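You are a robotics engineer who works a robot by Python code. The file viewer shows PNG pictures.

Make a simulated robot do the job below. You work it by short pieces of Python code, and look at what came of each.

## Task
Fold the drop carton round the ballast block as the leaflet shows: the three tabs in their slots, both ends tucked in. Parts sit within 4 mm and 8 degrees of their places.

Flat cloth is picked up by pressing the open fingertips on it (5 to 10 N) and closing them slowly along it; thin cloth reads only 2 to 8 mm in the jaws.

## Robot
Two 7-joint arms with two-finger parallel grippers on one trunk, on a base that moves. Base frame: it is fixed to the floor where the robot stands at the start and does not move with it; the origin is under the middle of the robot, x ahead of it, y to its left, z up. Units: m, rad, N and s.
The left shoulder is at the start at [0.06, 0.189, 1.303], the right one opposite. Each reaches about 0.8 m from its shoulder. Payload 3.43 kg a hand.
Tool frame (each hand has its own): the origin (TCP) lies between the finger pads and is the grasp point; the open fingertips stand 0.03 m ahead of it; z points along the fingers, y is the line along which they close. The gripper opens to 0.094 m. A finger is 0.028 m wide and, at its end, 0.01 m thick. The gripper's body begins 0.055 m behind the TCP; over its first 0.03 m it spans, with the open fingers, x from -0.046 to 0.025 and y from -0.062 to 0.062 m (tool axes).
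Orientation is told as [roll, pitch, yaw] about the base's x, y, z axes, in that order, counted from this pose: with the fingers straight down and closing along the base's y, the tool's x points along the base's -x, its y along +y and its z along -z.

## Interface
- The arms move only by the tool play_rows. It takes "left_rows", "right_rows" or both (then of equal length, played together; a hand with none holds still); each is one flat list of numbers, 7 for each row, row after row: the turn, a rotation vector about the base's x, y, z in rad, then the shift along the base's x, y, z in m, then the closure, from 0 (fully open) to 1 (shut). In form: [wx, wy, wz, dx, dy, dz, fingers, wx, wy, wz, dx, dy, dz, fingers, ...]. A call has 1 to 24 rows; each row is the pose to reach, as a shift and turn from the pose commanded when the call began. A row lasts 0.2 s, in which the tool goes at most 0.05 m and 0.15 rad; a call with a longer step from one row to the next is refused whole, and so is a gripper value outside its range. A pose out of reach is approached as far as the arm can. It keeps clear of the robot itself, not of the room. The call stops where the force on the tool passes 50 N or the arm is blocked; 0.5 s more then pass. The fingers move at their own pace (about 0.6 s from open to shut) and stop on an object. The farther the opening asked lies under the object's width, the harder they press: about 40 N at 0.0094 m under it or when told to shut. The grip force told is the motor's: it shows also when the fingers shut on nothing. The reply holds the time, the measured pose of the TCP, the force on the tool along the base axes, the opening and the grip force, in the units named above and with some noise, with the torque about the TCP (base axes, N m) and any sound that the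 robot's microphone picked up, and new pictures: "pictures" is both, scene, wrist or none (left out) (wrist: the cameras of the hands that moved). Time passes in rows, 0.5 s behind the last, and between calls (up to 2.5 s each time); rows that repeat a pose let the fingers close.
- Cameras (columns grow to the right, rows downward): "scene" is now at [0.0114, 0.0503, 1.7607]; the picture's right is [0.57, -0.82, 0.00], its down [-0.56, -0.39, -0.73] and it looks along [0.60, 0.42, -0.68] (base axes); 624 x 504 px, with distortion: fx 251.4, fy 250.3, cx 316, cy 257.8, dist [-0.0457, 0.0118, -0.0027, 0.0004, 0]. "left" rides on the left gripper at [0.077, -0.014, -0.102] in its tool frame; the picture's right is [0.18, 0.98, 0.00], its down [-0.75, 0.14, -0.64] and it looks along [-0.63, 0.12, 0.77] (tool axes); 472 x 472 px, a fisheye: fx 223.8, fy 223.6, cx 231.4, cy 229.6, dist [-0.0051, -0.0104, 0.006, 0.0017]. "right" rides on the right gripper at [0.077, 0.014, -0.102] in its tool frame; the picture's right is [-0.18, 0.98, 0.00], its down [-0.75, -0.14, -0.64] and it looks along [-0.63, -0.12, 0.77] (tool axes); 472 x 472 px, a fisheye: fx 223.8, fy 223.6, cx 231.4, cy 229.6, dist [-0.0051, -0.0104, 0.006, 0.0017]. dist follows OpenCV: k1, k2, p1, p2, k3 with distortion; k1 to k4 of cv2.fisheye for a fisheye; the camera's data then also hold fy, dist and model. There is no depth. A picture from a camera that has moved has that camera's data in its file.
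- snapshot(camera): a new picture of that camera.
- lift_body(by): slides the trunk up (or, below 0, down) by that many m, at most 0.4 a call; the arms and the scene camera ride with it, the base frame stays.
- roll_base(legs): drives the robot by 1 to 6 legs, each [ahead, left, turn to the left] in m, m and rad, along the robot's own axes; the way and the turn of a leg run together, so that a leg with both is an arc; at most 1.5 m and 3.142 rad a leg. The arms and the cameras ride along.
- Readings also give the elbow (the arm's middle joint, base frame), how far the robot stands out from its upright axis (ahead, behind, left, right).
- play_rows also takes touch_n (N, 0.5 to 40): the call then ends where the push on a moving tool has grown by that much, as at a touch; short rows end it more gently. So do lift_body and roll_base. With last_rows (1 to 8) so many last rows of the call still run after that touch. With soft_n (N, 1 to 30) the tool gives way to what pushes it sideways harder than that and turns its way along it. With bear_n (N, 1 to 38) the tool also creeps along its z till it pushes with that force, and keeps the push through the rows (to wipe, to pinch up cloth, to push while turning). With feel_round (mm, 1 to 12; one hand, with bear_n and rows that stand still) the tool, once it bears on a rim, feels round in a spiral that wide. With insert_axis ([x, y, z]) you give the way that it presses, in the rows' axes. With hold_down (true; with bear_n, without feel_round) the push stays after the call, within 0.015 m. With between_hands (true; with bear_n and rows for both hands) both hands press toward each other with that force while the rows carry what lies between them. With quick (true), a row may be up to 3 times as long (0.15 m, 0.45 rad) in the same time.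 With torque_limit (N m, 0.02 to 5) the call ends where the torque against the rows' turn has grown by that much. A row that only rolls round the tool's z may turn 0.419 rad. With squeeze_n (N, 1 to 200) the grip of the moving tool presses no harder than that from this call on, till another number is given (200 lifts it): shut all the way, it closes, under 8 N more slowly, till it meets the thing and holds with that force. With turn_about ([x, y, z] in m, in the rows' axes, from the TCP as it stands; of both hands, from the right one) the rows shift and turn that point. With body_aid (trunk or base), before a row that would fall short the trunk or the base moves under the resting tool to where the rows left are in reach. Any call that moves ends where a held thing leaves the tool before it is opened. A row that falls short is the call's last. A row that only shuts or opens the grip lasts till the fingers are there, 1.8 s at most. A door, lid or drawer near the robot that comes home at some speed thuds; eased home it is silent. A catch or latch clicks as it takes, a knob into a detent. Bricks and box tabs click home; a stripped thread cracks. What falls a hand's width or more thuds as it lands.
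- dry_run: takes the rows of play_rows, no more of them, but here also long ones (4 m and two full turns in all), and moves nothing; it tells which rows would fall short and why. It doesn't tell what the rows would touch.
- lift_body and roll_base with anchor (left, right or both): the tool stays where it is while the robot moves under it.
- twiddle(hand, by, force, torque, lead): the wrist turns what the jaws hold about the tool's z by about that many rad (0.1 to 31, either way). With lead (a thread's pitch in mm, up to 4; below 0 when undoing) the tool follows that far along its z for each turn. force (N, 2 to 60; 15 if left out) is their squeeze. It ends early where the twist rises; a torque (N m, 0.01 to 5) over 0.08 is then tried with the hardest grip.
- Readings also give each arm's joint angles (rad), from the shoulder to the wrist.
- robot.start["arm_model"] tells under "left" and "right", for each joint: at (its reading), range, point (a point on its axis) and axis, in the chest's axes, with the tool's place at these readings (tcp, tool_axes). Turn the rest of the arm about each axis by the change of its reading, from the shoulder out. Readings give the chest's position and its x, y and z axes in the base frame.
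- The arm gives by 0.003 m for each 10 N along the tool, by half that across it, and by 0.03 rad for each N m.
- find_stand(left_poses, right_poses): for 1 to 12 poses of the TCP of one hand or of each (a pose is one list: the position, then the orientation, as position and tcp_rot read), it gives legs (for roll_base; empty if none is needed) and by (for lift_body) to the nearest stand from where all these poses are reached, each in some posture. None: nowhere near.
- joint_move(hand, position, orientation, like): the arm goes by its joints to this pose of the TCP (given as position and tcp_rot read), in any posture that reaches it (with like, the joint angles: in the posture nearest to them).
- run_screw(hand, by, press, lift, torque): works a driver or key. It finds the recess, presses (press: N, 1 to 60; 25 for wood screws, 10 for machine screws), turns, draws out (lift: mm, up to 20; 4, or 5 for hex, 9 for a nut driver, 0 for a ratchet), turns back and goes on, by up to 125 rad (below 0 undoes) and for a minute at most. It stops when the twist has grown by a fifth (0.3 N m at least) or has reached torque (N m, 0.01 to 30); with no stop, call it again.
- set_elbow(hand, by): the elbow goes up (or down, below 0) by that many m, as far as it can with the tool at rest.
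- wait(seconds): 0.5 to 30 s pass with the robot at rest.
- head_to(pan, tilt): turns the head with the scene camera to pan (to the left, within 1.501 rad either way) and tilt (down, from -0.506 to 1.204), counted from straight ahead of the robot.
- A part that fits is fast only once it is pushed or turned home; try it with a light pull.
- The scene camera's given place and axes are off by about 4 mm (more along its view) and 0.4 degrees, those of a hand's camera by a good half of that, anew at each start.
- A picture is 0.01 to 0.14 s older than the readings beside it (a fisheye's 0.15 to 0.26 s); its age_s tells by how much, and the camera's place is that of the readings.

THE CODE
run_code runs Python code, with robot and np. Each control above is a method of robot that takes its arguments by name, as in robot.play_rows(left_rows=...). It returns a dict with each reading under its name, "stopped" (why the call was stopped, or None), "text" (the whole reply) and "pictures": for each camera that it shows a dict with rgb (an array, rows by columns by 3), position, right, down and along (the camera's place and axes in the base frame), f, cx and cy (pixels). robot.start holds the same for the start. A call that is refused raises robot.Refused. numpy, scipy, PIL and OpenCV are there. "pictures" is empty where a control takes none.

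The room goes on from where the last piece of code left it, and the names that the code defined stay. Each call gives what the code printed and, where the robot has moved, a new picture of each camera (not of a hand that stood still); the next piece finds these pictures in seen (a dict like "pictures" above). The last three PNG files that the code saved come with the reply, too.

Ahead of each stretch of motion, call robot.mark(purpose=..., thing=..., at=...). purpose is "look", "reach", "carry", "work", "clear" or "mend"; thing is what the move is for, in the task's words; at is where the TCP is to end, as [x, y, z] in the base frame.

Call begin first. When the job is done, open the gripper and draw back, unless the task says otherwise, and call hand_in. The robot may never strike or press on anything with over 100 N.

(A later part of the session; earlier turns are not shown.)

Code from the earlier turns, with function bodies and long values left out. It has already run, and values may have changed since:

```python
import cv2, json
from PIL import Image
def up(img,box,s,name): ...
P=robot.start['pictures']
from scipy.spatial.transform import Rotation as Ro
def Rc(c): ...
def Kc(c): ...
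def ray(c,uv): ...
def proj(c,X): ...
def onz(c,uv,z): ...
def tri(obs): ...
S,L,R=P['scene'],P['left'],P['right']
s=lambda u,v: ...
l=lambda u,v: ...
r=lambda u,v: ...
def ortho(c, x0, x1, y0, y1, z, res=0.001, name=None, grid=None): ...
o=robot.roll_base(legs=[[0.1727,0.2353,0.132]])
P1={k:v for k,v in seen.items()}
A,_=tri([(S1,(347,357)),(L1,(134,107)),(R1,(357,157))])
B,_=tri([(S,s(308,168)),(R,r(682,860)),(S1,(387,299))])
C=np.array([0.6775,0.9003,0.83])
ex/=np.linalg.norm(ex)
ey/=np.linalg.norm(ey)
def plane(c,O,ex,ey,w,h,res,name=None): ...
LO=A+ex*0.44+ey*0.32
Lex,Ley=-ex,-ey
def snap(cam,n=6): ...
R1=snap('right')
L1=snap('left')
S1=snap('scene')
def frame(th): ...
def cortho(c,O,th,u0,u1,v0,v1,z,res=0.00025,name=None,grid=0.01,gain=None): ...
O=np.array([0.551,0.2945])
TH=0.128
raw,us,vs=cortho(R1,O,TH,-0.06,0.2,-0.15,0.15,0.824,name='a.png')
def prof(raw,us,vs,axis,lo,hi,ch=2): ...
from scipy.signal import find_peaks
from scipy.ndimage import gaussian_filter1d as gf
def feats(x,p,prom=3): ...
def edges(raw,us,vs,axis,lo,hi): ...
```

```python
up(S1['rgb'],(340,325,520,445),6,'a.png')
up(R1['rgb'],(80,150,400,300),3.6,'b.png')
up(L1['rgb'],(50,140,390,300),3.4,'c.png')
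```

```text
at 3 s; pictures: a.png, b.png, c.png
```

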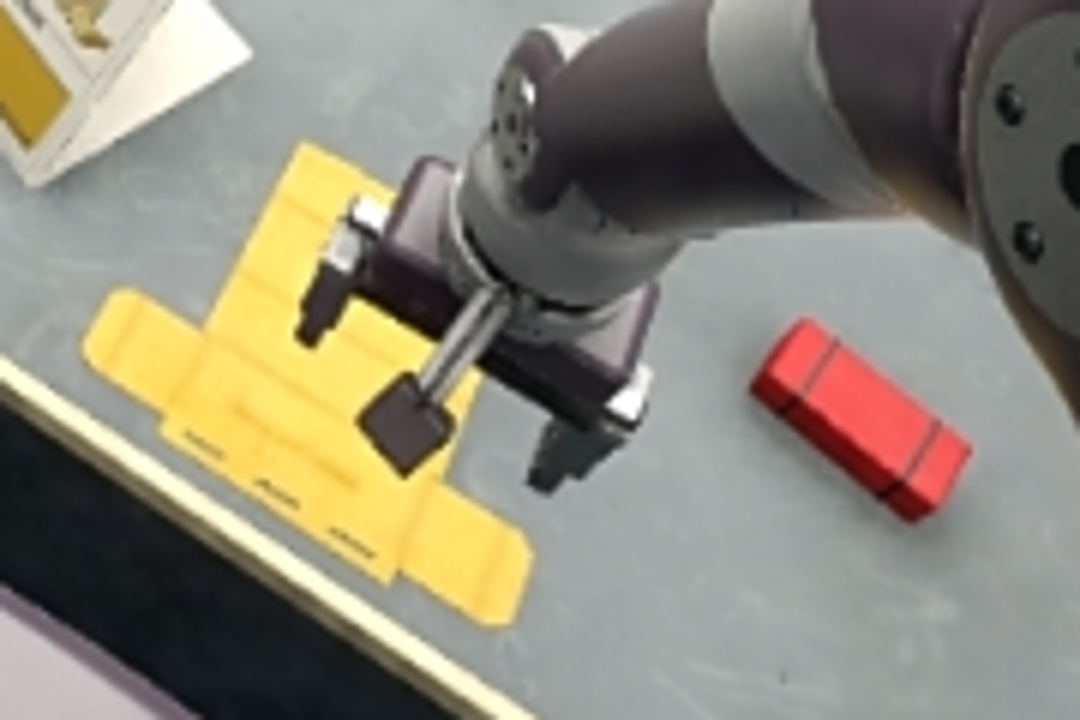

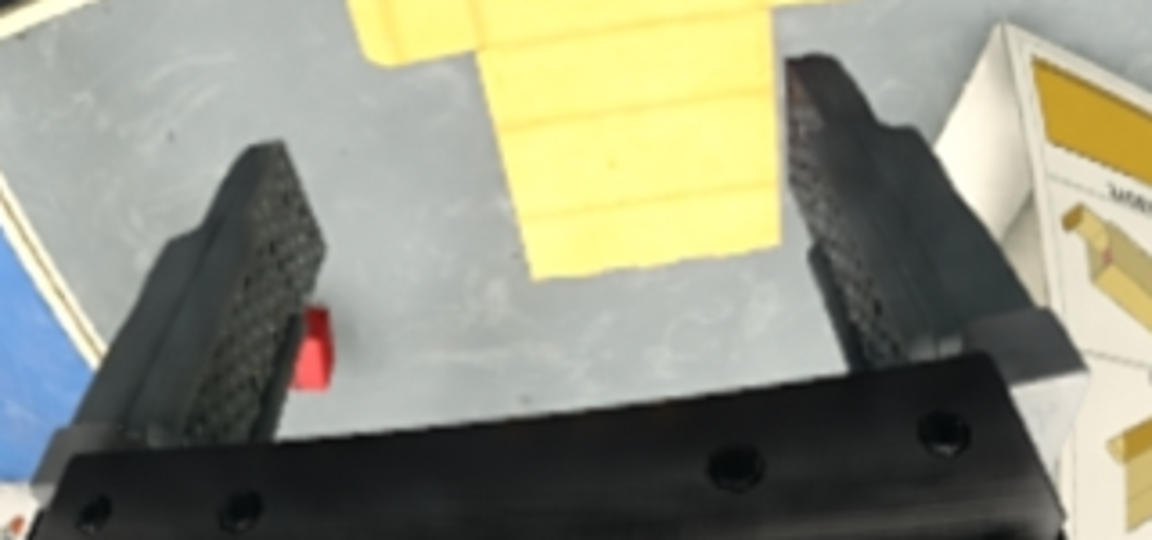

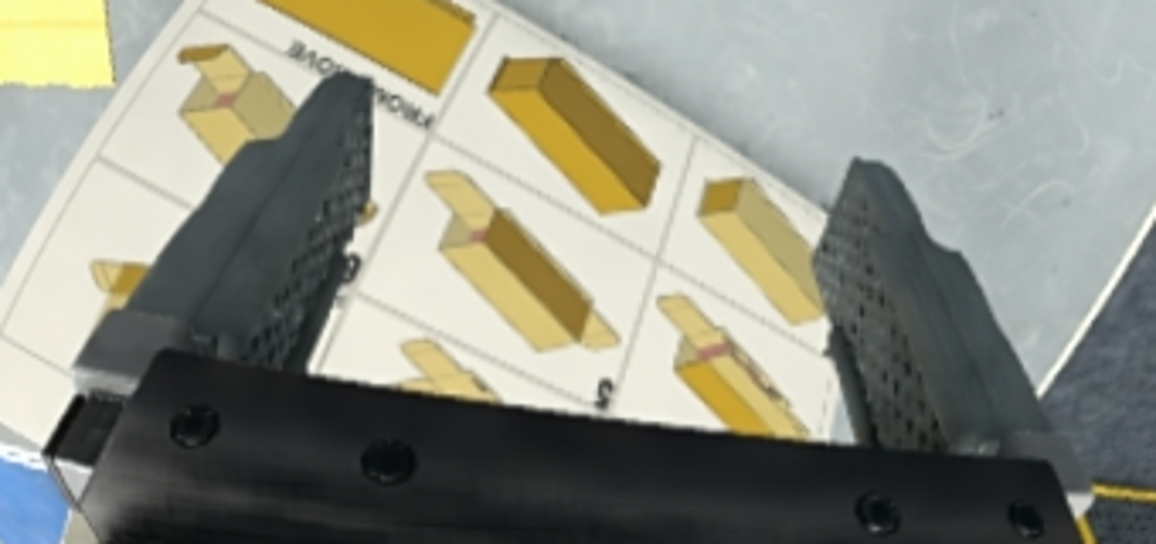

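```python
from scipy.spatial.transform import Slerp
R0=np.diag([-1.,1,-1])
def rpy2R(a): return Ro.from_euler('xyz',a).as_matrix()@R0
def R2rpy(M): return Ro.from_matrix(M@R0).as_euler('xyz')
def rot(ax,a): ax=np.array(ax,float); return Ro.from_rotvec(ax/np.linalg.norm(ax)*a).as_matrix()
CMD={}; LAST={}
def sync(o,hands=('left','right')):
    for h in hands:
        g=CMD.get(h,[0,0,0.])[2]
        CMD[h]=[np.array(o[h+'_position'],float),rpy2R(o[h+'_tcp_rot']),g]
sync(o); LAST['o']=o
def path(h,wps,dmax=0.045,amax=0.135,n=None,ease=True,smooth=0):
    # wps: list of (pos,R,closure); None keeps the former value
    pts=[tuple(CMD[h])]
    for w in wps:
        pts.append(tuple(pts[-1][i] if w[i] is None else (np.array(w[i],float) if i<2 else w[i]) for i in range(3)))
    seg=[max(np.linalg.norm(b[0]-a[0])/dmax,Ro.from_matrix(b[1]@a[1].T).magnitude()/amax,1e-3) for a,b in zip(pts,pts[1:])]
    T=np.r_[0,np.cumsum(seg)]
    if n is None: n=int(np.ceil(T[-1]*(1.25 if ease else 1)))+(1 if ease else 0)
    x=np.arange(1,n+1)/n
    if ease:
        a=0.2; vm=1/(1-a)
        x=np.where(x<a,vm*x*x/(2*a),np.where(x>1-a,1-vm*(1-x)**2/(2*a),vm*(x-a/2)))
    t=np.clip(x*T[-1],0,T[-1])
    sl=Slerp(T,Ro.from_matrix([p[1] for p in pts]))
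    Pp=np.array([p[0] for p in pts]); G=np.array([p[2] for p in pts])
    X=np.array([[np.interp(ti,T,Pp[:,k]) for k in range(3)] for ti in t])
    for _ in range(smooth):
        Y=np.vstack([Pp[0],X]); X[:-1]=(Y[:-2]+2*Y[1:-1]+Y[2:])/4
    return [(X[i],sl(ti).as_matrix(),float(np.interp(ti,T,G))) for i,ti in enumerate(t)]
def rows(h,poses):
    p0,Rr,_=CMD[h]; out=[]
    for p,M,g in poses: out+=list(Ro.from_matrix(M@Rr.T).as_rotvec())+list(p-p0)+[g]
    return [float(x) for x in out]
def brief(o,hands=('left','right')):
    print('t',o.get('time'),'stopped:',o['stopped'])
    for h in hands:
        print(' ',h,'p',np.array(o[h+'_position']),'rpy',np.array(o[h+'_tcp_rot']),'F',o[h+'_force'],'M',o[h+'_moment'],'w',o[h+'_width'],'gf',o[h+'_gripper_force'])
    known=('time','left_','right_','trunk','robot x','stands','chest','head')
    for ln in o['text'].split('\n'):
        if not ln.startswith(known): print('  >',ln)
def play(left=None,right=None,quiet=False,**kw):
    d={h:list(p) for h,p in (('left',left),('right',right)) if p is not None}
    n=max(len(p) for p in d.values())
    for h in d: d[h]+= [d[h][-1]]*(n-len(d[h]))
    for i in range(0,n,24):
        a={h+'_rows':rows(h,p[i:i+24]) for h,p in d.items()}
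        o=robot.play_rows(**a,**kw); LAST['o']=o
        for h,p in d.items(): CMD[h]=list(p[i:i+24][-1])
        if o['stopped'] or 'bear_n' in kw or 'soft_n' in kw: sync(o,list(d))
        if o['stopped']: break
    if not quiet: brief(o,list(d))
    return o
def dry(left=None,right=None):
    a={h+'_rows':rows(h,p) for h,p in (('left',left),('right',right)) if p is not None}
    print(robot.dry_run(**a)['text'])
s1=lambda u,v:(340+(u+.5)/6-.5,325+(v+.5)/6-.5)
for z in (0.85,0.855,0.86): print(z,onz(S1,[s1(806,317),s1(973,451),s1(929,510),s1(759,372)],z))
print(onz(S1,[s1(751,391),s1(915,523)],0.823))
pr=path('right',[([0.765,0.070,0.955],rpy2R([0,0,1.43]),0.0)])
print(len(pr)); dry(right=pr)
```

```text
0.85 [[0.8035 0.1103 0.85  ]
 [0.7894 0.013  0.85  ]
 [0.7406 0.0228 0.85  ]
 [0.7526 0.1201 0.85  ]]
0.855 [[0.8    0.1113 0.855 ]
 [0.786  0.0146 0.855 ]
 [0.7374 0.0243 0.855 ]
 [0.7494 0.1211 0.855 ]]
0.86 [[0.7965 0.1123 0.86  ]
 [0.7826 0.0161 0.86  ]
 [0.7343 0.0257 0.86  ]
 [0.7461 0.122  0.86  ]]
[[0.7557 0.1147 0.823 ]
 [0.7452 0.0188 0.823 ]]
13
every row is in reach
at 3 s; pictures: scene
```

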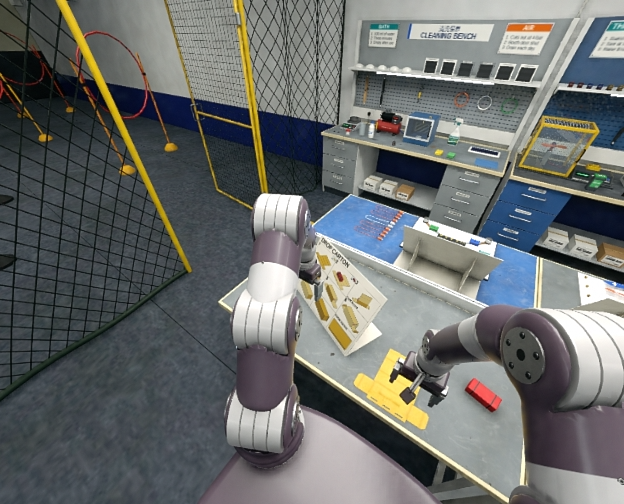

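```python
robot.mark(purpose="reach",thing="ballast block",at=[0.775,0.065,0.857])
pr=path('right',[([0.775,0.066,0.945],rpy2R([0,0,1.44]),0.0)])
o=play(right=pr)
R2=snap('right')
up(R2['rgb'],(0,0,472,300),2.4,'a.png')
ortho(R2,0.70,0.85,-0.02,0.15,0.853,0.0002,'b.png',0.01);
```

```text
t 6.5 stopped: None
  right p [0.7739 0.0665 0.9446] rpy [ 0.002 -0.002  1.437] F [-0.3, -0.6, 1.0] M [0.02, 0.01, 0.01] w 0.0939 gf 0.2
  > right joints allow a turn about the tool's z of: [4.363, -1.571]
at 6 s; pictures: scene, right, a.png, b.png
```

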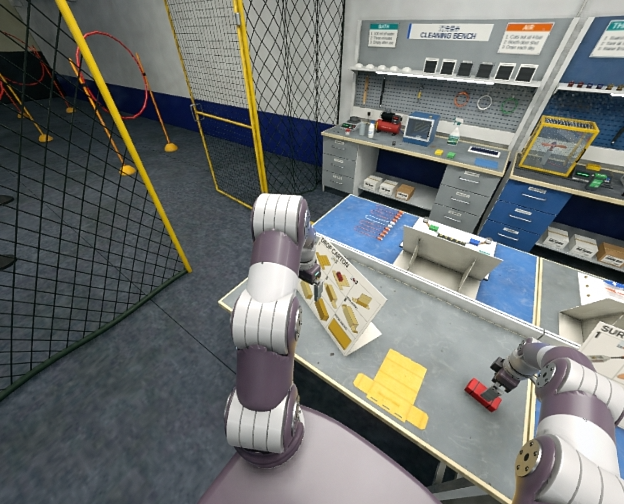

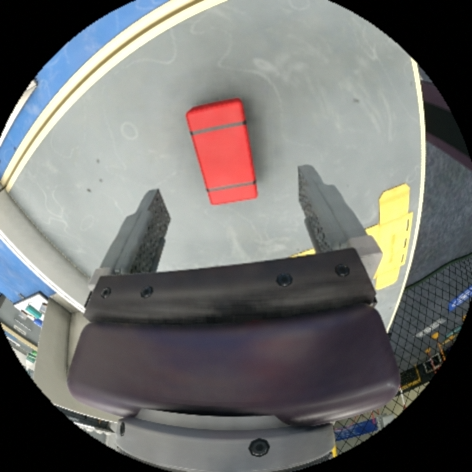

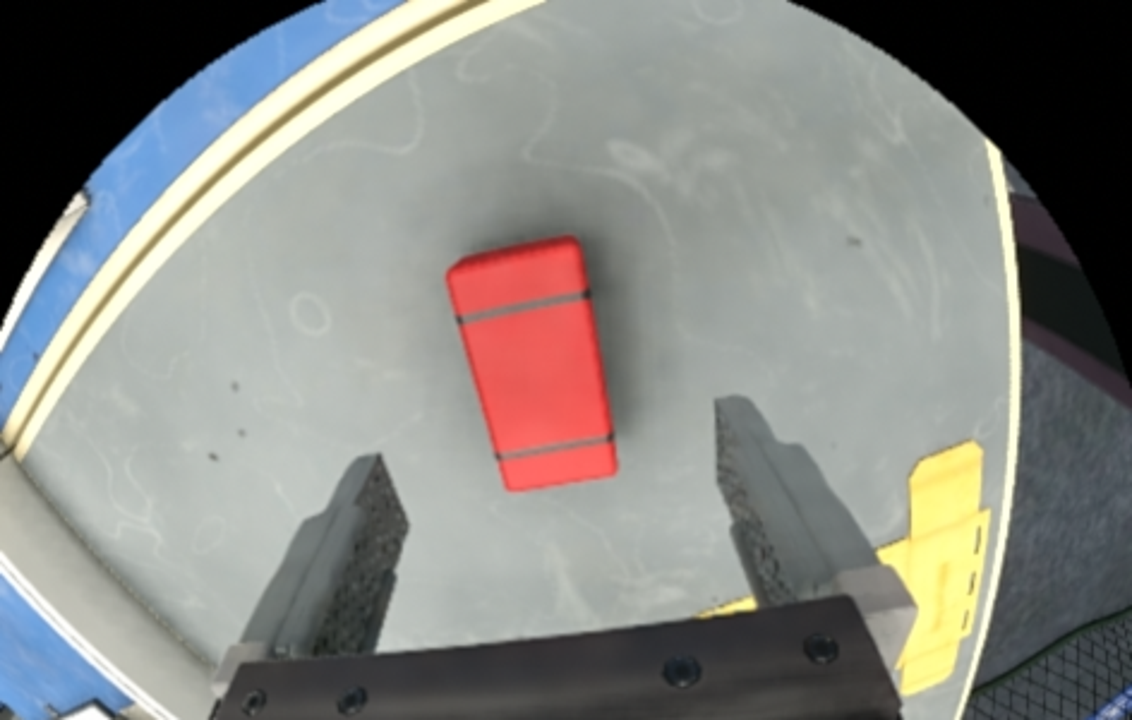

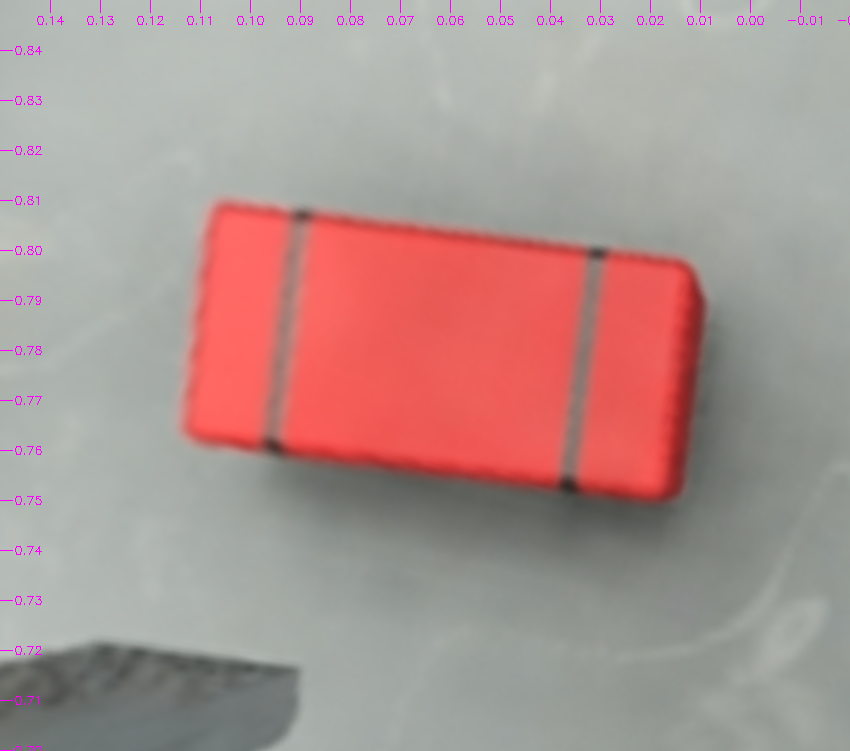

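```python
from scipy.optimize import least_squares, minimize
S2=snap('scene')
def redmask(c):
    im=c['rgb'].astype(float); return np.clip((im[...,0]-np.maximum(im[...,1],im[...,2])-30)/60,0,1)
def boxpts(p):
    x,y,yaw,Lb,Wb,z0,z1=p; a,b=frame(yaw)
    return np.array([np.array([x,y,z])+a*i*Lb/2+b*j*Wb/2 for i in(-1,1) for j in(-1,1) for z in(z0,z1)])
def draw(c,segs,box,s,name=None,col=(0,255,255)):
    x0,y0,x1,y1=box
    im=np.array(Image.fromarray(c['rgb'][y0:y1,x0:x1]).resize((int((x1-x0)*s),int((y1-y0)*s)),Image.BICUBIC))
    for sg in segs:
        a,b=sg[:2]; cc=sg[2] if len(sg)>2 else col
        q=proj(c,np.linspace(a,b,12)); q=(q-[x0,y0]+.5)*s-.5
        cv2.polylines(im,[np.round(q*16).astype(np.int32)],False,cc,1,cv2.LINE_AA,4)
    if name: Image.fromarray(im).save(name)
    return im
def boxsegs(p):
    V=boxpts(p); return [(V[i],V[j]) for i in range(8) for j in range(i) if bin(i^j).count('1')==1]
pb=[0.780,0.063,1.445,0.096,0.048,0.822,0.853]
sg=boxsegs(pb)
ims=[draw(S1,sg,(455,365,515,425),9),draw(L1,sg,(0,140,60,200),9),draw(R1,sg,(140,215,200,275),9),draw(R2,sg,(165,90,285,210),4.5)]
Image.fromarray(np.vstack([np.hstack(ims[:2]),np.hstack(ims[2:])])).save('a.png')
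cortho(S2,O,TH,-0.06,0.2,-0.15,0.15,0.824,res=0.0004,name='b.png');
cortho(R2,O,TH,-0.06,0.2,-0.15,0.15,0.824,res=0.0004,name='c.png');
```

```text
at 6 s; pictures: a.png, b.png, c.png
```

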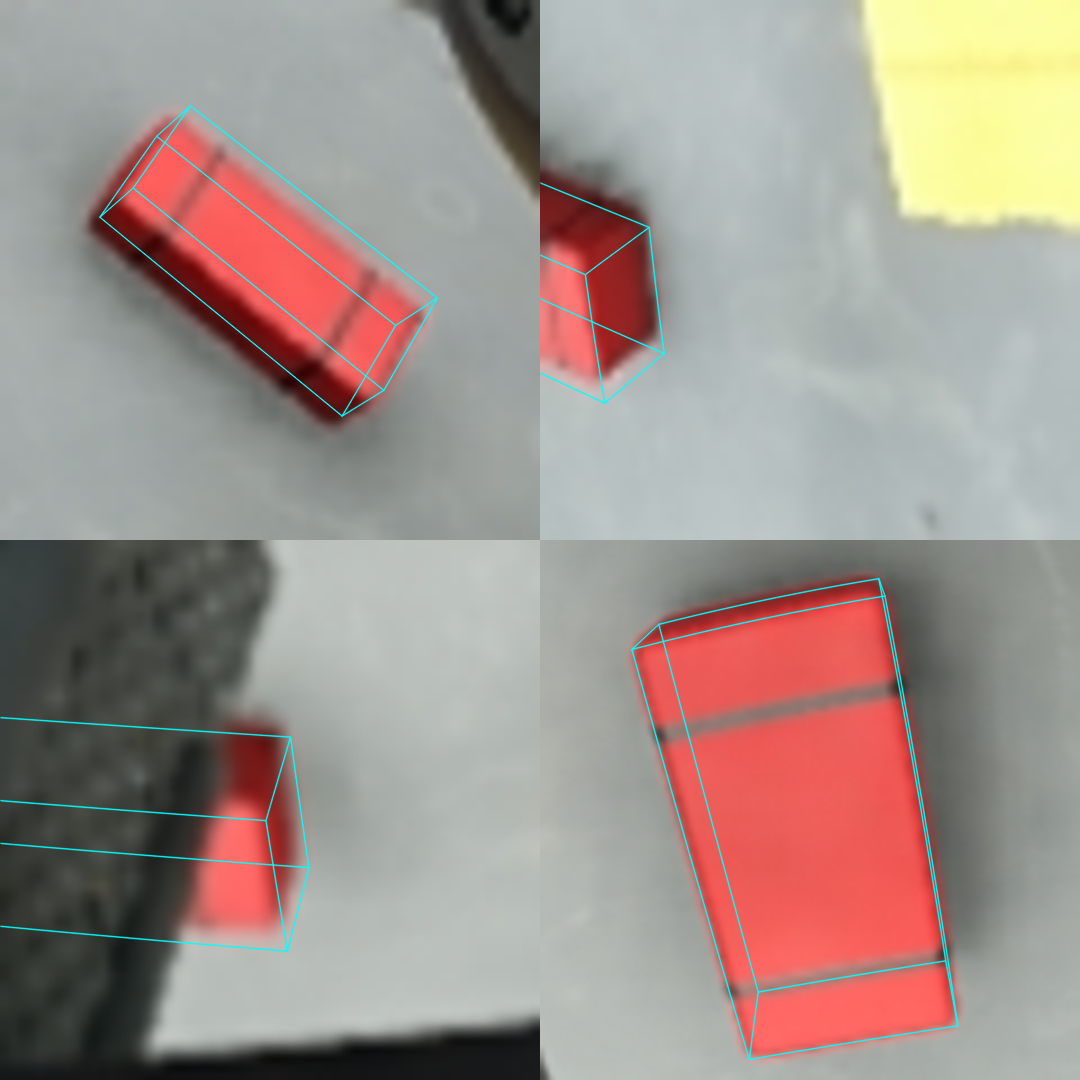

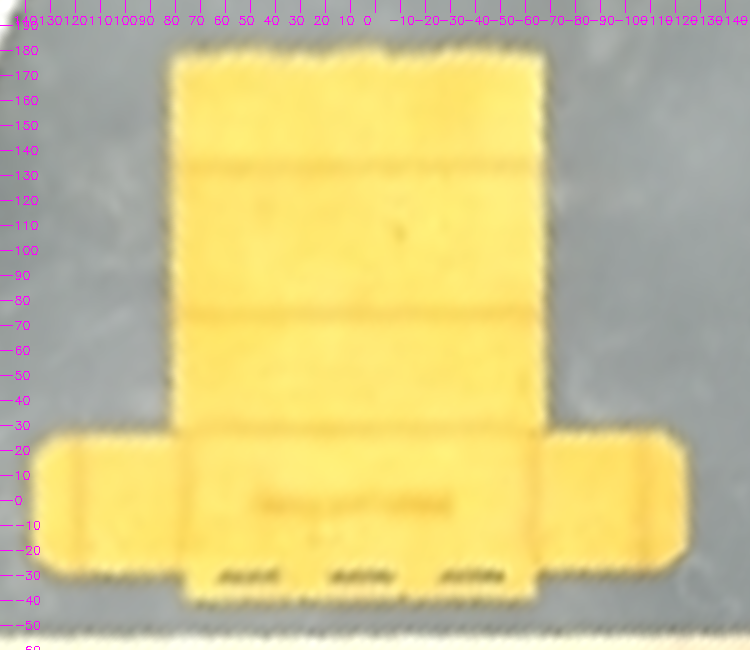

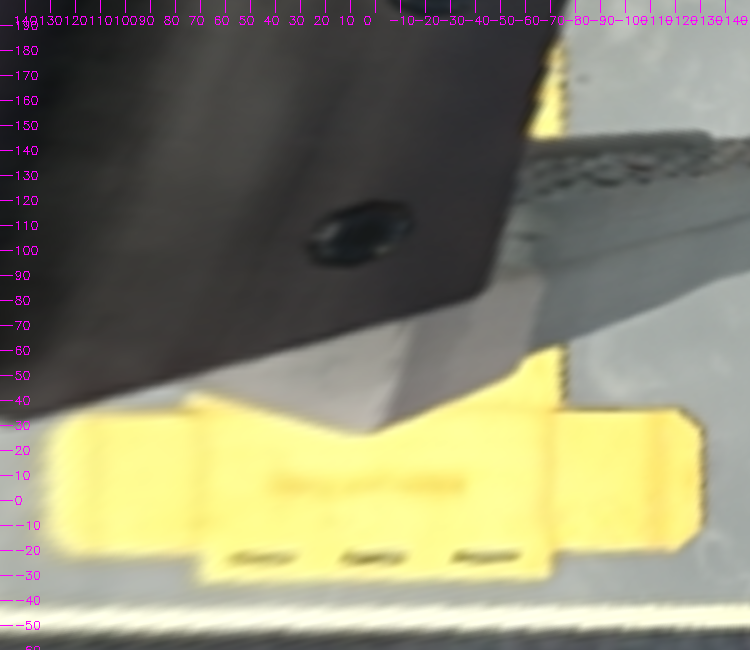

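```python
def still():
    o=robot.snapshot(camera='scene'); return o
o2=robot.snapshot(camera='right'); print(o2.keys()); print(o2['text'][:600])
def toolcam(h):
    sgn=1 if h=='right' else -1
    c=dict(P[h]); 
    Rt=rpy2R(robot.start[h+'_tcp_rot']); pt=np.array(robot.start[h+'_position'])
    return Rt.T@(c['position']-pt), Rt.T@Rc(c)
for h in('left','right'): print(toolcam(h))
def tc(h,img):
    p,M=toolcam(h); c=dict(P[h]); c.update(position=p,right=M[:,0],down=M[:,1],along=M[:,2],rgb=img); return c
def fingersegs(w=0.094):
    sg=[]
    for s_ in(-1,1):
        y=s_*w/2
        sg+=[((.014,y,.03),(-.014,y,.03)),((.014,y,.03),(.014,y,-.03)),((-.014,y,.03),(-.014,y,-.03)),((.014,y,.03),(.014,y+s_*.01,.03))]
    return [(np.array(a),np.array(b)) for a,b in sg]
cr=tc('right',R2['rgb']); cl=tc('left',L1['rgb'])
ims=[draw(cr,fingersegs(),(110,175,200,265),6),draw(cr,fingersegs(),(275,150,365,240),6),draw(cl,fingersegs(),(100,150,190,240),6),draw(cl,fingersegs(),(265,175,355,265),6)]
Image.fromarray(np.vstack([np.hstack(ims[:2]),np.hstack(ims[2:])])).save('a.png')
```

```text
dict_keys(['stopped', 'text', 'taken', 'pictures'])
taken
(array([ 0.0789, -0.0143, -0.102 ]), array([[ 0.1854, -0.7531, -0.6312],
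       [ 0.9827,  0.1396,  0.122 ],
       [-0.0037, -0.6429,  0.766 ]]))
(array([ 0.0781,  0.015 , -0.1014]), array([[-0.1818, -0.7544, -0.6307],
       [ 0.9833, -0.1396, -0.1164],
       [-0.0002, -0.6414,  0.7672]]))
at 6 s; pictures: a.png
```

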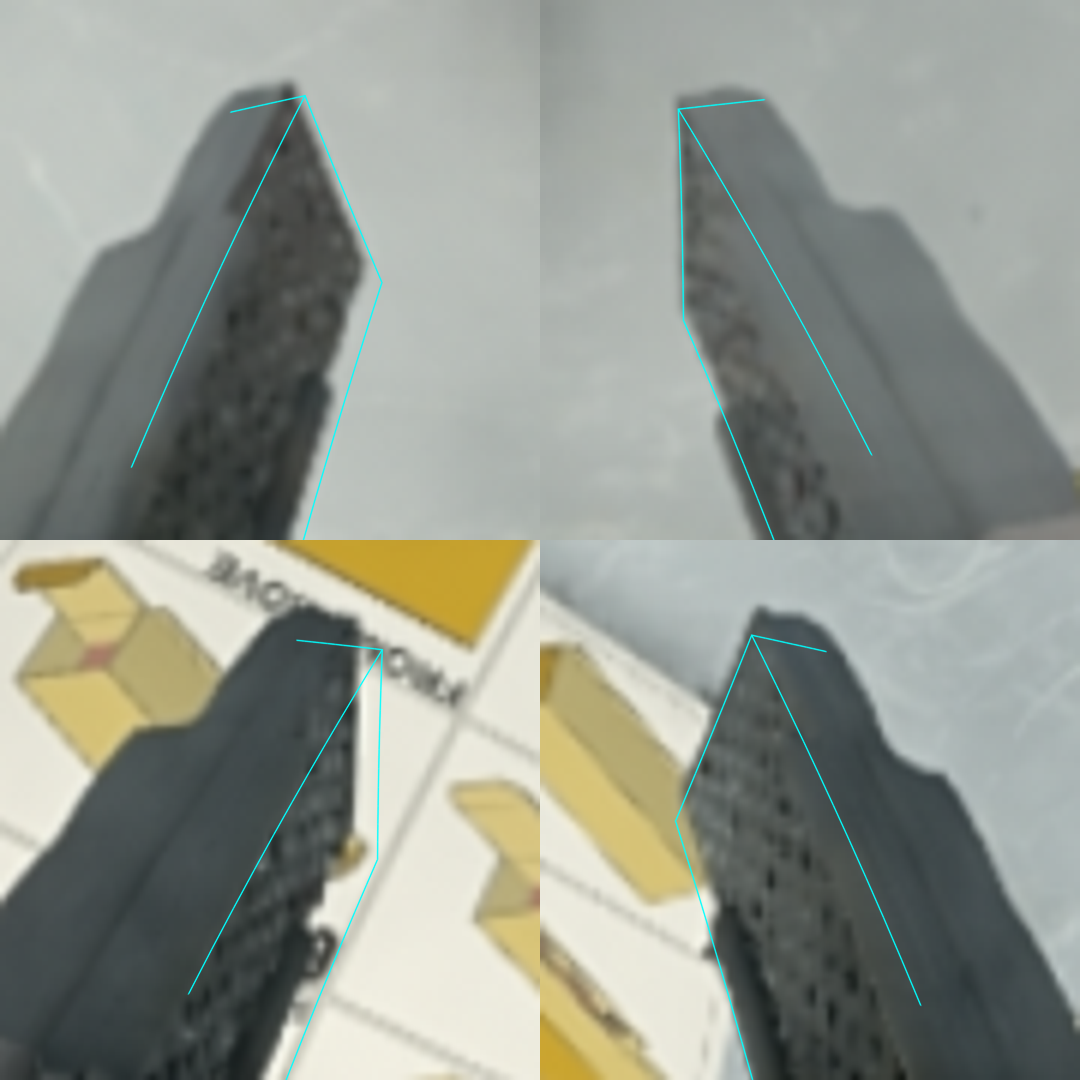

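```python
ps=[robot.snapshot(camera='right')['pictures']['right'] for i in range(4)]
print([ (p['position'],p['along']) for p in ps])
# features of the blank in its own frame (u,v)
FE={'s+':(-.0287,.045),'s0':(-.0287,0),'s-':(-.0287,-.045),'l+':(-.0377,.07),'l-':(-.0377,-.07),'f+':(.181,.0745),'f-':(.181,-.0745),'n+':(.0295,.0745),'n-':(.0295,-.0745),'t+':(.0,.131),'t-':(.0,-.131)}
views={'R0':R,'L0':L,'S0':S,'R1':R1,'L1':L1,'S2':S2,'R2':R2}
def lum(im): return im[...,:2].astype(np.float32).mean(2)
res_=0.0004
ref,us,vs=cortho(R1,O,TH,-0.07,0.21,-0.16,0.16,0.824,res=res_,grid=None)
ref=lum(ref)
obs=[]
for n,c in views.items():
    im,_,_=cortho(c,O,TH,-0.07,0.21,-0.16,0.16,0.824,res=res_,grid=None); im=lum(im)
    out=[]
    for k,(u,v) in FE.items():
        i=int(round((us[0]-u)/res_)); j=int(round((vs[0]-v)/res_))
        a,b=(18,40) if k[0]=='s' else ((75,25) if k[0]=='t' else (20,20))
        if k=='f+': b=14
        if k=='n+': b=14
        m=22
        T=ref[i-a:i+a+1,j-b:j+b+1]; W=im[i-a-m:i+a+m+1,j-b-m:j+b+m+1]
        cc=cv2.matchTemplate(W,T,cv2.TM_CCOEFF_NORMED); _,mx,_,(jj,ii)=cv2.minMaxLoc(cc)
        if mx<0.88 or not(0<ii<2*m and 0<jj<2*m): continue
        di=ii-m+(cc[ii-1,jj]-cc[ii+1,jj])/(2*(cc[ii-1,jj]-2*mx+cc[ii+1,jj])); dj=jj-m+(cc[ii,jj-1]-cc[ii,jj+1])/(2*(cc[ii,jj-1]-2*mx+cc[ii,jj+1]))
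        eu,ev=frame(TH); X=np.r_[O,0.824]+(u-di*res_)*eu+(v-dj*res_)*ev
        obs.append((n,k,proj(c,X)[0])); out.append('%s(%.1f,%.1f)'%(k,-di*res_*1e3,-dj*res_*1e3))
    print(n,' '.join(out))
```

```text
[(array([ 0.7505, -0.0071,  1.0445]), array([ 0.1989,  0.6111, -0.7661])), (array([ 0.7505, -0.0071,  1.0445]), array([ 0.1989,  0.6111, -0.7661])), (array([ 0.7505, -0.0071,  1.0445]), array([ 0.1989,  0.6111, -0.7661])), (array([ 0.7505, -0.0071,  1.0445]), array([ 0.1989,  0.6111, -0.7661]))]
R0 s+(0.5,0.4) s0(0.3,0.2) s-(0.1,-0.9) l+(1.0,0.2) l-(0.1,-1.3) f+(1.4,0.4) n+(-0.2,-0.2) t+(0.5,0.9)
L0 s+(-3.7,1.4) s0(-3.5,1.3) s-(-3.5,1.6) l+(-4.0,1.7) l-(-4.1,0.9) f+(-4.0,1.2) f-(-2.6,2.9) n+(-4.1,1.4) t+(-4.1,1.0) t-(-3.3,0.5)
S0 l+(-0.5,4.5) l-(-0.7,3.9) f+(-1.9,3.1) f-(-1.9,4.0) n+(-2.2,3.5) n-(-1.5,4.2) t+(-1.4,4.4) t-(-1.1,4.1)
R1 s+(0.0,0.0) s0(0.0,0.0) s-(0.0,0.0) l+(0.0,-0.0) l-(0.0,0.0) f+(-0.0,-0.0) f-(-0.0,0.0) n+(0.0,0.0) n-(0.0,-0.0) t+(-0.0,-0.0) t-(-0.0,0.0)
L1 s+(-2.4,-0.4) s0(-2.2,0.4) l+(-2.2,0.5) l-(4.7,0.2) f+(-3.4,-2.0) f-(-2.2,2.3) n+(-2.7,-0.5) n-(-2.1,1.8) t+(-2.7,-0.4)
S2 s+(-1.7,5.7) s0(-1.9,5.5) s-(-2.1,5.8) l+(-1.4,5.9) l-(-1.9,6.0) f+(-2.3,4.8) f-(-3.1,6.6) n+(-2.5,6.3) n-(-2.1,5.7) t+(-2.3,5.8) t-(-1.8,5.8)
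R2 s+(5.7,0.6) s0(5.4,0.9) s-(5.5,0.9) l+(5.2,0.6) l-(6.1,0.4) n+(4.5,-0.6) n-(6.1,0.6) t+(2.0,0.8) t-(6.0,0.8)
at 6 s; pictures: none, as the robot has not moved
```

```python
# nominal mounts (from the interface text, refined by symmetry and readings)
def mount(h):
    sg=1 if h=='right' else -1
    M=np.array([[-0.1826*sg,-0.7535,-0.6315],[0.9832,-0.140*sg,-0.1172*sg],[0,-0.6423,0.7664]])
    u,_,vt=np.linalg.svd(M); return np.array([0.0775,0.0144*sg,-0.1018]),u@vt
def tcp_from(c,h):
    p,M=mount(h); Rt=Rc(c)@M.T; return c['position']-Rt@p,Rt
for c,h,rd in [(R,'right',(robot.start['right_position'],robot.start['right_tcp_rot'])),(L,'left',(robot.start['left_position'],robot.start['left_tcp_rot'])),(R1,'right',([0.5116,0.2651,1.0988],[-0.004,0.002,0.135])),(L1,'left',([0.5434,0.688,1.1291],[-0.001,0.001,0.133])),(R2,'right',([0.7739,0.0665,0.9446],[0.002,-0.002,1.437]))]:
    p,M=tcp_from(c,h); print(h,p,R2rpy(M),'| tool err',M.T@(p-rd[0])*1e3,R2rpy(M)-rd[1])
def corr(c,d):
    c=dict(c); M=Rc(c); c['position']=c['position']+M@d[:3]; M=M@Ro.from_rotvec(d[3:]).as_matrix()
    c.update(right=M[:,0],down=M[:,1],along=M[:,2]); return c
def tcam(h):
    p,M=mount(h); c=dict(P[h]); c.update(position=p,right=M[:,0],down=M[:,1],along=M[:,2]); return c
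f6=lambda x0,y0,u,v:(x0+(u+.5)/6-.5,y0+(v+.5)/6-.5)
FO=[('right',(1,-1),f6(110,175,292,82)),('right',(-1,-1),f6(110,175,365,262)),('right',(1,1),f6(275,150,677-540,98)),('right',(-1,1),f6(275,150,683-540,318)),
    ('left',(1,-1),f6(100,150,359,619-540)),('left',(-1,-1),f6(100,150,355,828-540)),('left',(1,1),f6(265,175,759-540,605-540)),('left',(-1,1),f6(265,175,680-540,790-540))]
keys=list(FE)
ob=[x for x in obs if not((x[0]=='L1' and x[1]=='l-') or (x[0]=='R2' and x[1]=='t+'))]
def resid(x):
    D={'R':x[0:6],'L':x[6:12],'S':x[12:18]}; ox,oy,oz,th=x[18:22]; dF=x[22:22+2*len(keys)].reshape(-1,2); hw,hy,tz=x[-3:]
    eu,ev=frame(th); r=[]
    for n,k,uv in ob:
        u,v=np.array(FE[k])+dF[keys.index(k)]
        r+=list((proj(corr(views[n],D[n[0]]),np.array([ox,oy,oz])+u*eu+v*ev)[0]-uv)/0.35)
    for h,(a,b),uv in FO:
        r+=list((proj(corr(tcam(h),D[h[0].upper()]),[a*hw,b*hy,tz])[0]-uv)/0.5)
    for k,sc in(('R',.6),('L',.6),('S',1.)): r+=list(D[k][:3]/(0.004*sc))+list(D[k][3:]/(0.007*sc))
    r+=list(dF.ravel()/0.001)+[(hw-.014)/.001,(hy-.047)/.0005,(tz-.03)/.001]
    return np.array(r)
x0=np.r_[np.zeros(18),O,0.824,TH,np.zeros(2*len(keys)),.014,.047,.03]
sol=least_squares(resid,x0,x_scale=0.001); x=sol.x
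cov=np.linalg.inv(sol.jac.T@sol.jac); sd=np.sqrt(np.diag(cov))
print('rms',np.sqrt(np.mean(sol.fun**2)))
print('R',x[:6]*1e3,sd[:6]*1e3);print('L',x[6:12]*1e3,sd[6:12]*1e3);print('S',x[12:18]*1e3);print('pose',x[18:22],sd[18:22]);print(x[-3:])
print({k:np.round((np.array(FE[k])+x[22:-3].reshape(-1,2)[i])*1e3,1) for i,k in enumerate(keys)})
CAL={'right':x[:6],'left':x[6:12],'scene':x[12:18]}
```

```text
right [ 0.3502 -0.0187  1.0977] [-0.0016  0.0022 -0.0002] | tool err [0.7242 0.7222 0.5462] [0.0004 0.0012 0.0008]
left [0.4378 0.3952 1.1281] [-0.0012  0.001   0.0018] | tool err [ 1.4245  0.7265 -0.2074] [ 0.0038 -0.      0.0028]
right [0.5118 0.2655 1.0975] [-0.0022  0.0009  0.1319] | tool err [-0.2128  0.3629  1.3344] [ 0.0018 -0.0011 -0.0031]
left [0.5449 0.6876 1.1291] [-0.0008  0.0021  0.134 ] | tool err [-1.4124 -0.5855 -0.0251] [0.0002 0.0011 0.001 ]
right [0.7749 0.0679 0.9427] [ 0.0012 -0.0007  1.4382] | tool err [-1.5248 -0.8179  1.8609] [-0.0008  0.0013  0.0012]
rms 0.6966219948798447
R [ 1.2109 -0.0927  1.2403 -2.3986  4.6623 -2.8849] [0.3058 0.6483 1.0829 1.987  1.1326 0.9668]
L [ 2.4105  1.555   3.3553 -5.2582 -2.5072 -0.1343] [0.3171 0.6197 1.0379 1.5867 1.2997 1.0353]
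S [ 1.1105 -0.3961 -2.3995  0.8313 -0.1001 -5.5814]
pose [0.5528 0.2973 0.8231 0.132 ] [0.0005 0.0004 0.0011 0.003 ]
[0.0137 0.0473 0.0297]
{'s+': array([-28.8,  45.2]), 's0': array([-28.8,   0.2]), 's-': array([-28.9, -44.9]), 'l+': array([-37.8,  70.4]), 'l-': array([-37.8, -70.2]), 'f+': array([181. ,  73.9]), 'f-': array([181.5, -74.4]), 'n+': array([29.1, 74.5]), 'n-': array([ 29.8, -74.5]), 't+': array([ -0.1, 131.1]), 't-': array([   0.3, -131.3])}
at 6 s; pictures: none, as the robot has not moved
```

```python
O=x[18:20].copy(); TH=0.1295; ZT=0.8231
def cal(c,h): 
    c2=corr(c,CAL[h]); c2['raw']=c; c2['h']=h; return c2
def look(h,n=6): return cal(snap(h,n),h)
cS1,cL1,cR1,cR2=cal(S1,'scene'),cal(L1,'left'),cal(R1,'right'),cal(R2,'right')
pb=[0.7775,0.0635,1.447,0.096,0.048,0.8215,0.853]
sg=boxsegs(pb)
ims=[draw(cS1,sg,(455,365,515,425),9),draw(cL1,sg,(0,140,60,200),9),draw(cR1,sg,(140,215,200,275),9),draw(cR2,sg,(165,90,285,210),4.5)]
Image.fromarray(np.vstack([np.hstack(ims[:2]),np.hstack(ims[2:])])).save('a.png')
```

```text
at 6 s; pictures: a.png
```

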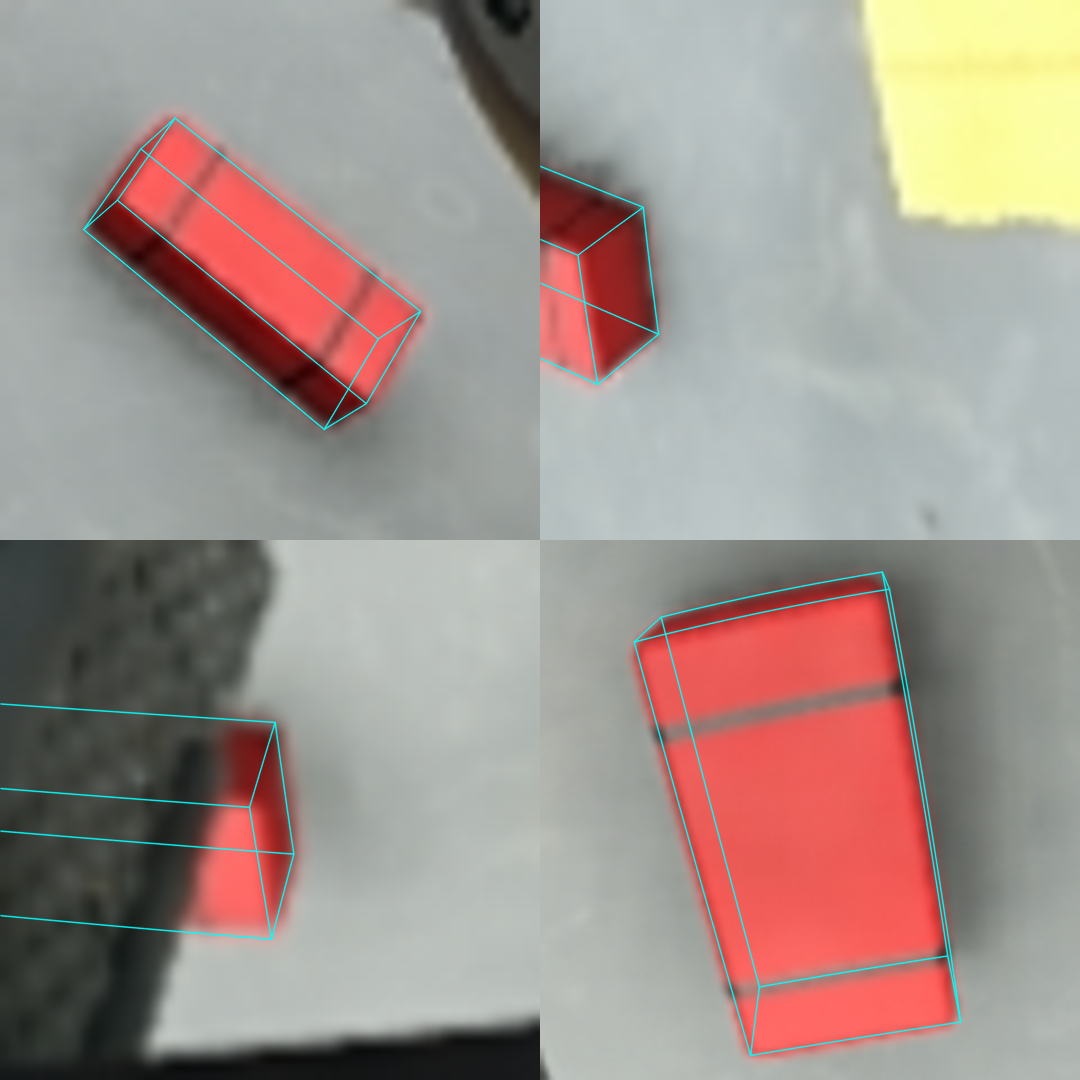

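```python
pg=np.array([0.7778,0.0642,0.8595]); Rg=rpy2R([0,0,1.447])
robot.mark(purpose="reach",thing="ballast block",at=pg.tolist())
pr=path('right',[(pg,Rg,0.25)],dmax=0.025)
pr+=[(pg,Rg,0.65)]*3
o=play(right=pr)
c=look('right'); print(tcp_from(c['raw'],'right')[0]); R3=c
```

```text
t 8.9 stopped: None
  right p [0.7762 0.0627 0.8591] rpy [ 0.007 -0.002  1.443] F [-0.3, 0.4, -0.3] M [-0.02, 0.03, 0.02] w 0.0324 gf 0.1
  > right joints allow a turn about the tool's z of: [4.363, -1.571]
[0.777  0.065  0.8581]
at 9 s; pictures: scene, right
```

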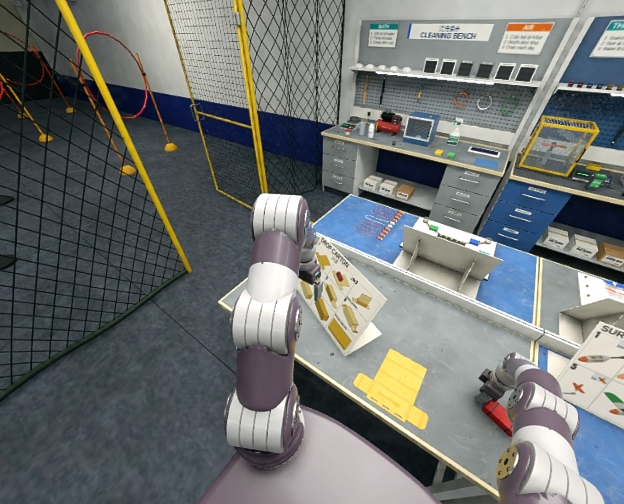

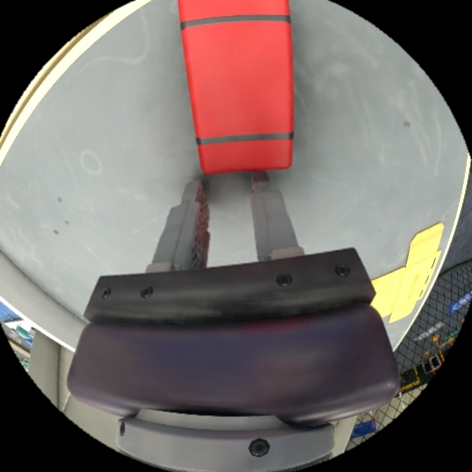

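```python
print(o['text'])
R3=look('right'); S3=look('scene')
ortho(R3,0.70,0.85,-0.09,0.09,0.853,0.0002,'a.png',0.01);
up(S3['rgb'],(440,350,560,460),7,'b.png')
```

```text
time: 8.9
left_position: [0.5438, 0.6875, 1.1291]
left_tcp_rot: [-0.001, 0.001, 0.133]
left_force: [-0.5, 0.2, -0.8]
left_mean force: [-0.02, 0.11, 0.21]
left_moment: [-0.01, -0.01, 0.03]
left_width: 0.094
left_gripper_force: 0.1
left_joint angles: [0.499, 0.635, 0.126, 1.691, 0.002, 0.688, -0.501]
left_elbow: [0.3815, 0.5702, 1.5209]
right_position: [0.7762, 0.0627, 0.8591]
right_tcp_rot: [0.007, -0.002, 1.443]
right_force: [-0.3, 0.4, -0.3]
right_mean force: [0.22, 0.18, 0.16]
right_moment: [-0.02, 0.03, 0.02]
right_width: 0.0324
right_gripper_force: 0.1
right_joint angles: [0.127, 1.688, 0.014, 0.639, 0.003, 0.805, -1.442]
right_elbow: [0.5557, 0.0588, 1.2312]
right joints allow a turn about the tool's z of: [4.363, -1.571]
trunk travel left (down, up): [-0.875, 0.115]
robot x, y, heading: [0.1611, 0.2374, 0.132]
stands out: [0.639, 0.264, 0.456, 0.353]
chest position: [0.165, 0.2404, 1.3029]
chest axes: [[0.9913, 0.1317, -0.0024], [-0.1317, 0.9913, -0.0004], [0.0023, 0.0007, 1.0]]
head pan, tilt: [0.613, 0.747]
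at 9 s; pictures: a.png, b.png
```

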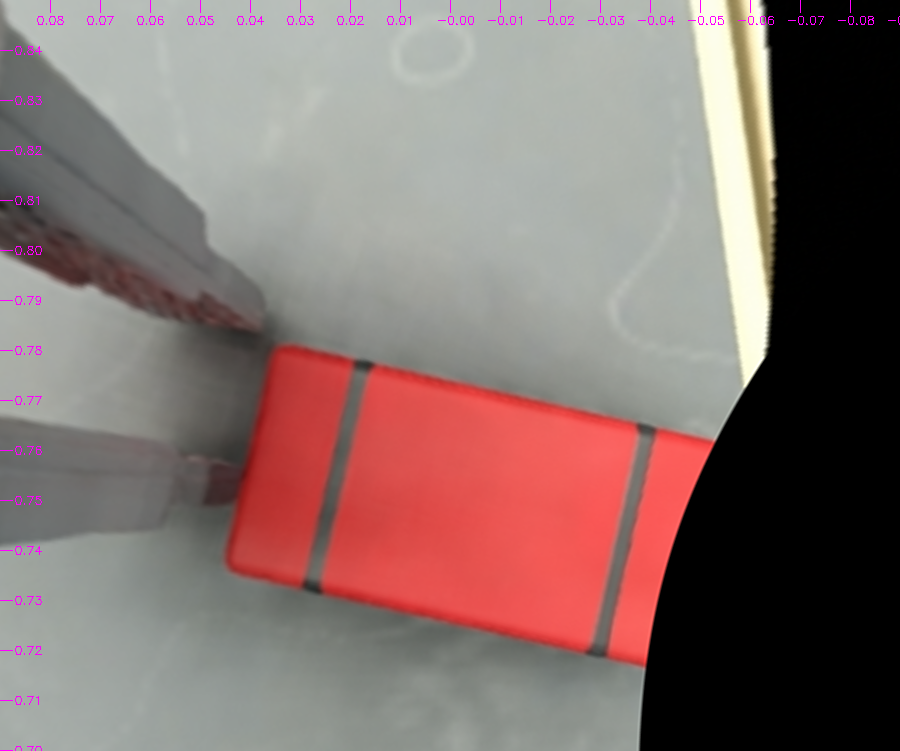

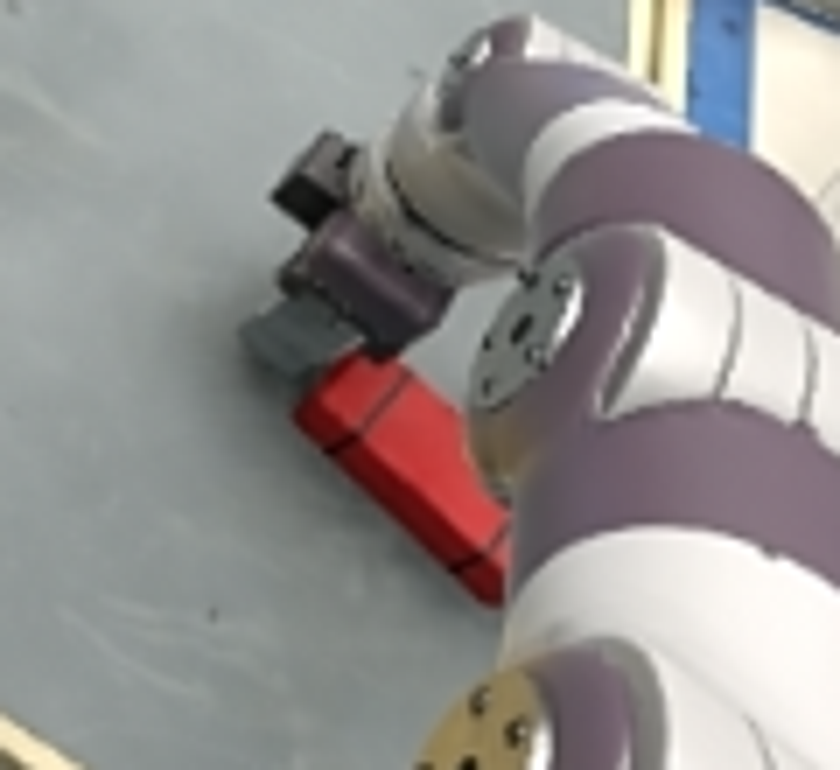

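```python
pg=np.array([0.7485,-0.0060,0.8595]); Rg=rpy2R([0,0,1.357])
robot.mark(purpose="mend",thing="ballast block",at=pg.tolist())
p0=CMD['right'][0]
pr=[(p0+[-0.004,0.002,0],rpy2R([0,0,1.42]),0.0),(p0+[-0.010,0.002,0],rpy2R([0,0,1.39]),0.0),(p0+[-0.013,-0.002,0],Rg,0.0)]
a=pr[-1][0]
pr+=[(a+(pg-a)*f,Rg,g) for f,g in((0.2,0),(0.5,0),(0.8,0.05),(0.95,0.15),(1,0.25))]
pr+=[(pg,Rg,0.65)]*2
o=play(right=pr)
R4=look('right'); print(tcp_from(R4['raw'],'right')[0])
```

```text
t 11.5 stopped: None
  right p [ 0.7476 -0.0077  0.8608] rpy [ 0.003 -0.002  1.355] F [0.3, -0.8, -0.2] M [0.08, -0.01, 0.02] w 0.0494 gf 39.8
  > right joints allow a turn about the tool's z of: [4.363, -1.396]
[ 0.7478 -0.0073  0.8593]
at 12 s; pictures: scene, right
```

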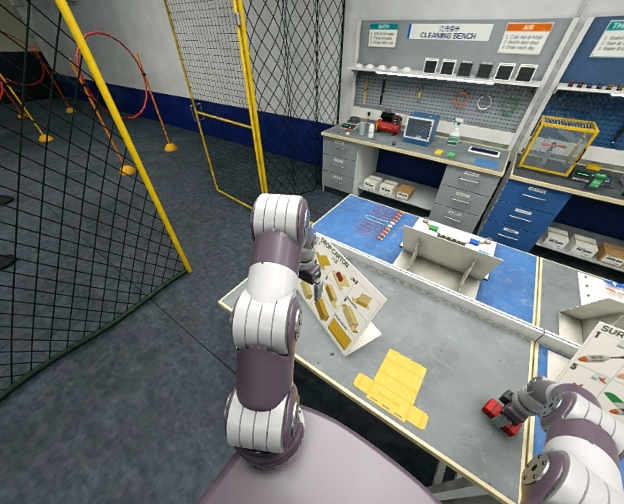

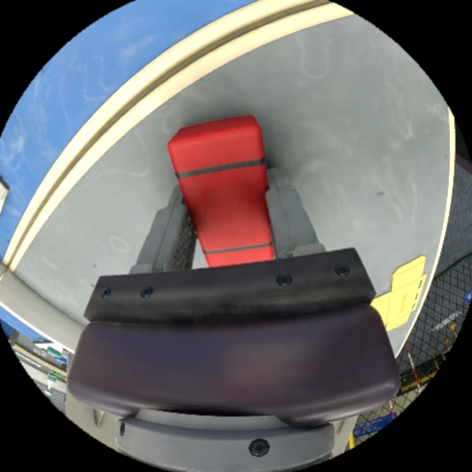

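```python
def W(u,v,h):  # carton frame in mm, h above the top face of the flat blank
    eu,ev=frame(TH); return np.r_[O,ZT]+(u*eu+v*ev+np.array([0,0,h]))*1e-3
def Cf(X):
    eu,ev=frame(TH); d=np.array(X)-np.r_[O,ZT]; return np.stack([d@eu,d@ev,d[...,2]],-1)*1e3
def Cv(F):
    eu,ev=frame(TH); F=np.array(F); return np.round([F@eu,F@ev,F[2]],2)
dg=np.pi/180
def RC(rx=0,ry=0,rz=0): return rot([0,0,1],TH)@rot([1,0,0],rx*dg)@rot([0,1,0],ry*dg)@rot([0,0,1],rz*dg)@R0
def at(X,M,q): return np.array(X)-M@(np.array(q)*1e-3)   # TCP for tool point q (mm) at X
RLh=RC(-30,-15)
qL=(14,10,30)
print('lowest corner',[(a,b,np.round((RLh@np.array([a,b,30]))[2],1)) for a in(-14,14) for b in(-10,10)])
pL=at(W(-12,97,25),RLh,qL)
Rp=RC(0,0,90)
p0=CMD['right'][0]
pr=path('right',[(p0+[-0.005,0.005,0.04],None,None),(W(60,-90,85),Rp,None),(W(0,0,65),Rp,None)],smooth=2,dmax=0.04)
pl=path('left',[([0.51,0.50,1.02],RC(-20,-10),0.7),(pL,RLh,1.0)],smooth=2,n=len(pr))
print(len(pr),pL); dry(pl,pr)
```

```text
lowest corner [(-14, -10, np.float64(-17.0)), (-14, 10, np.float64(-27.0)), (14, -10, np.float64(-23.2)), (14, 10, np.float64(-33.2))]
14 [0.533  0.4003 0.8813]
every row is in reach
at 12 s; pictures: scene
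```

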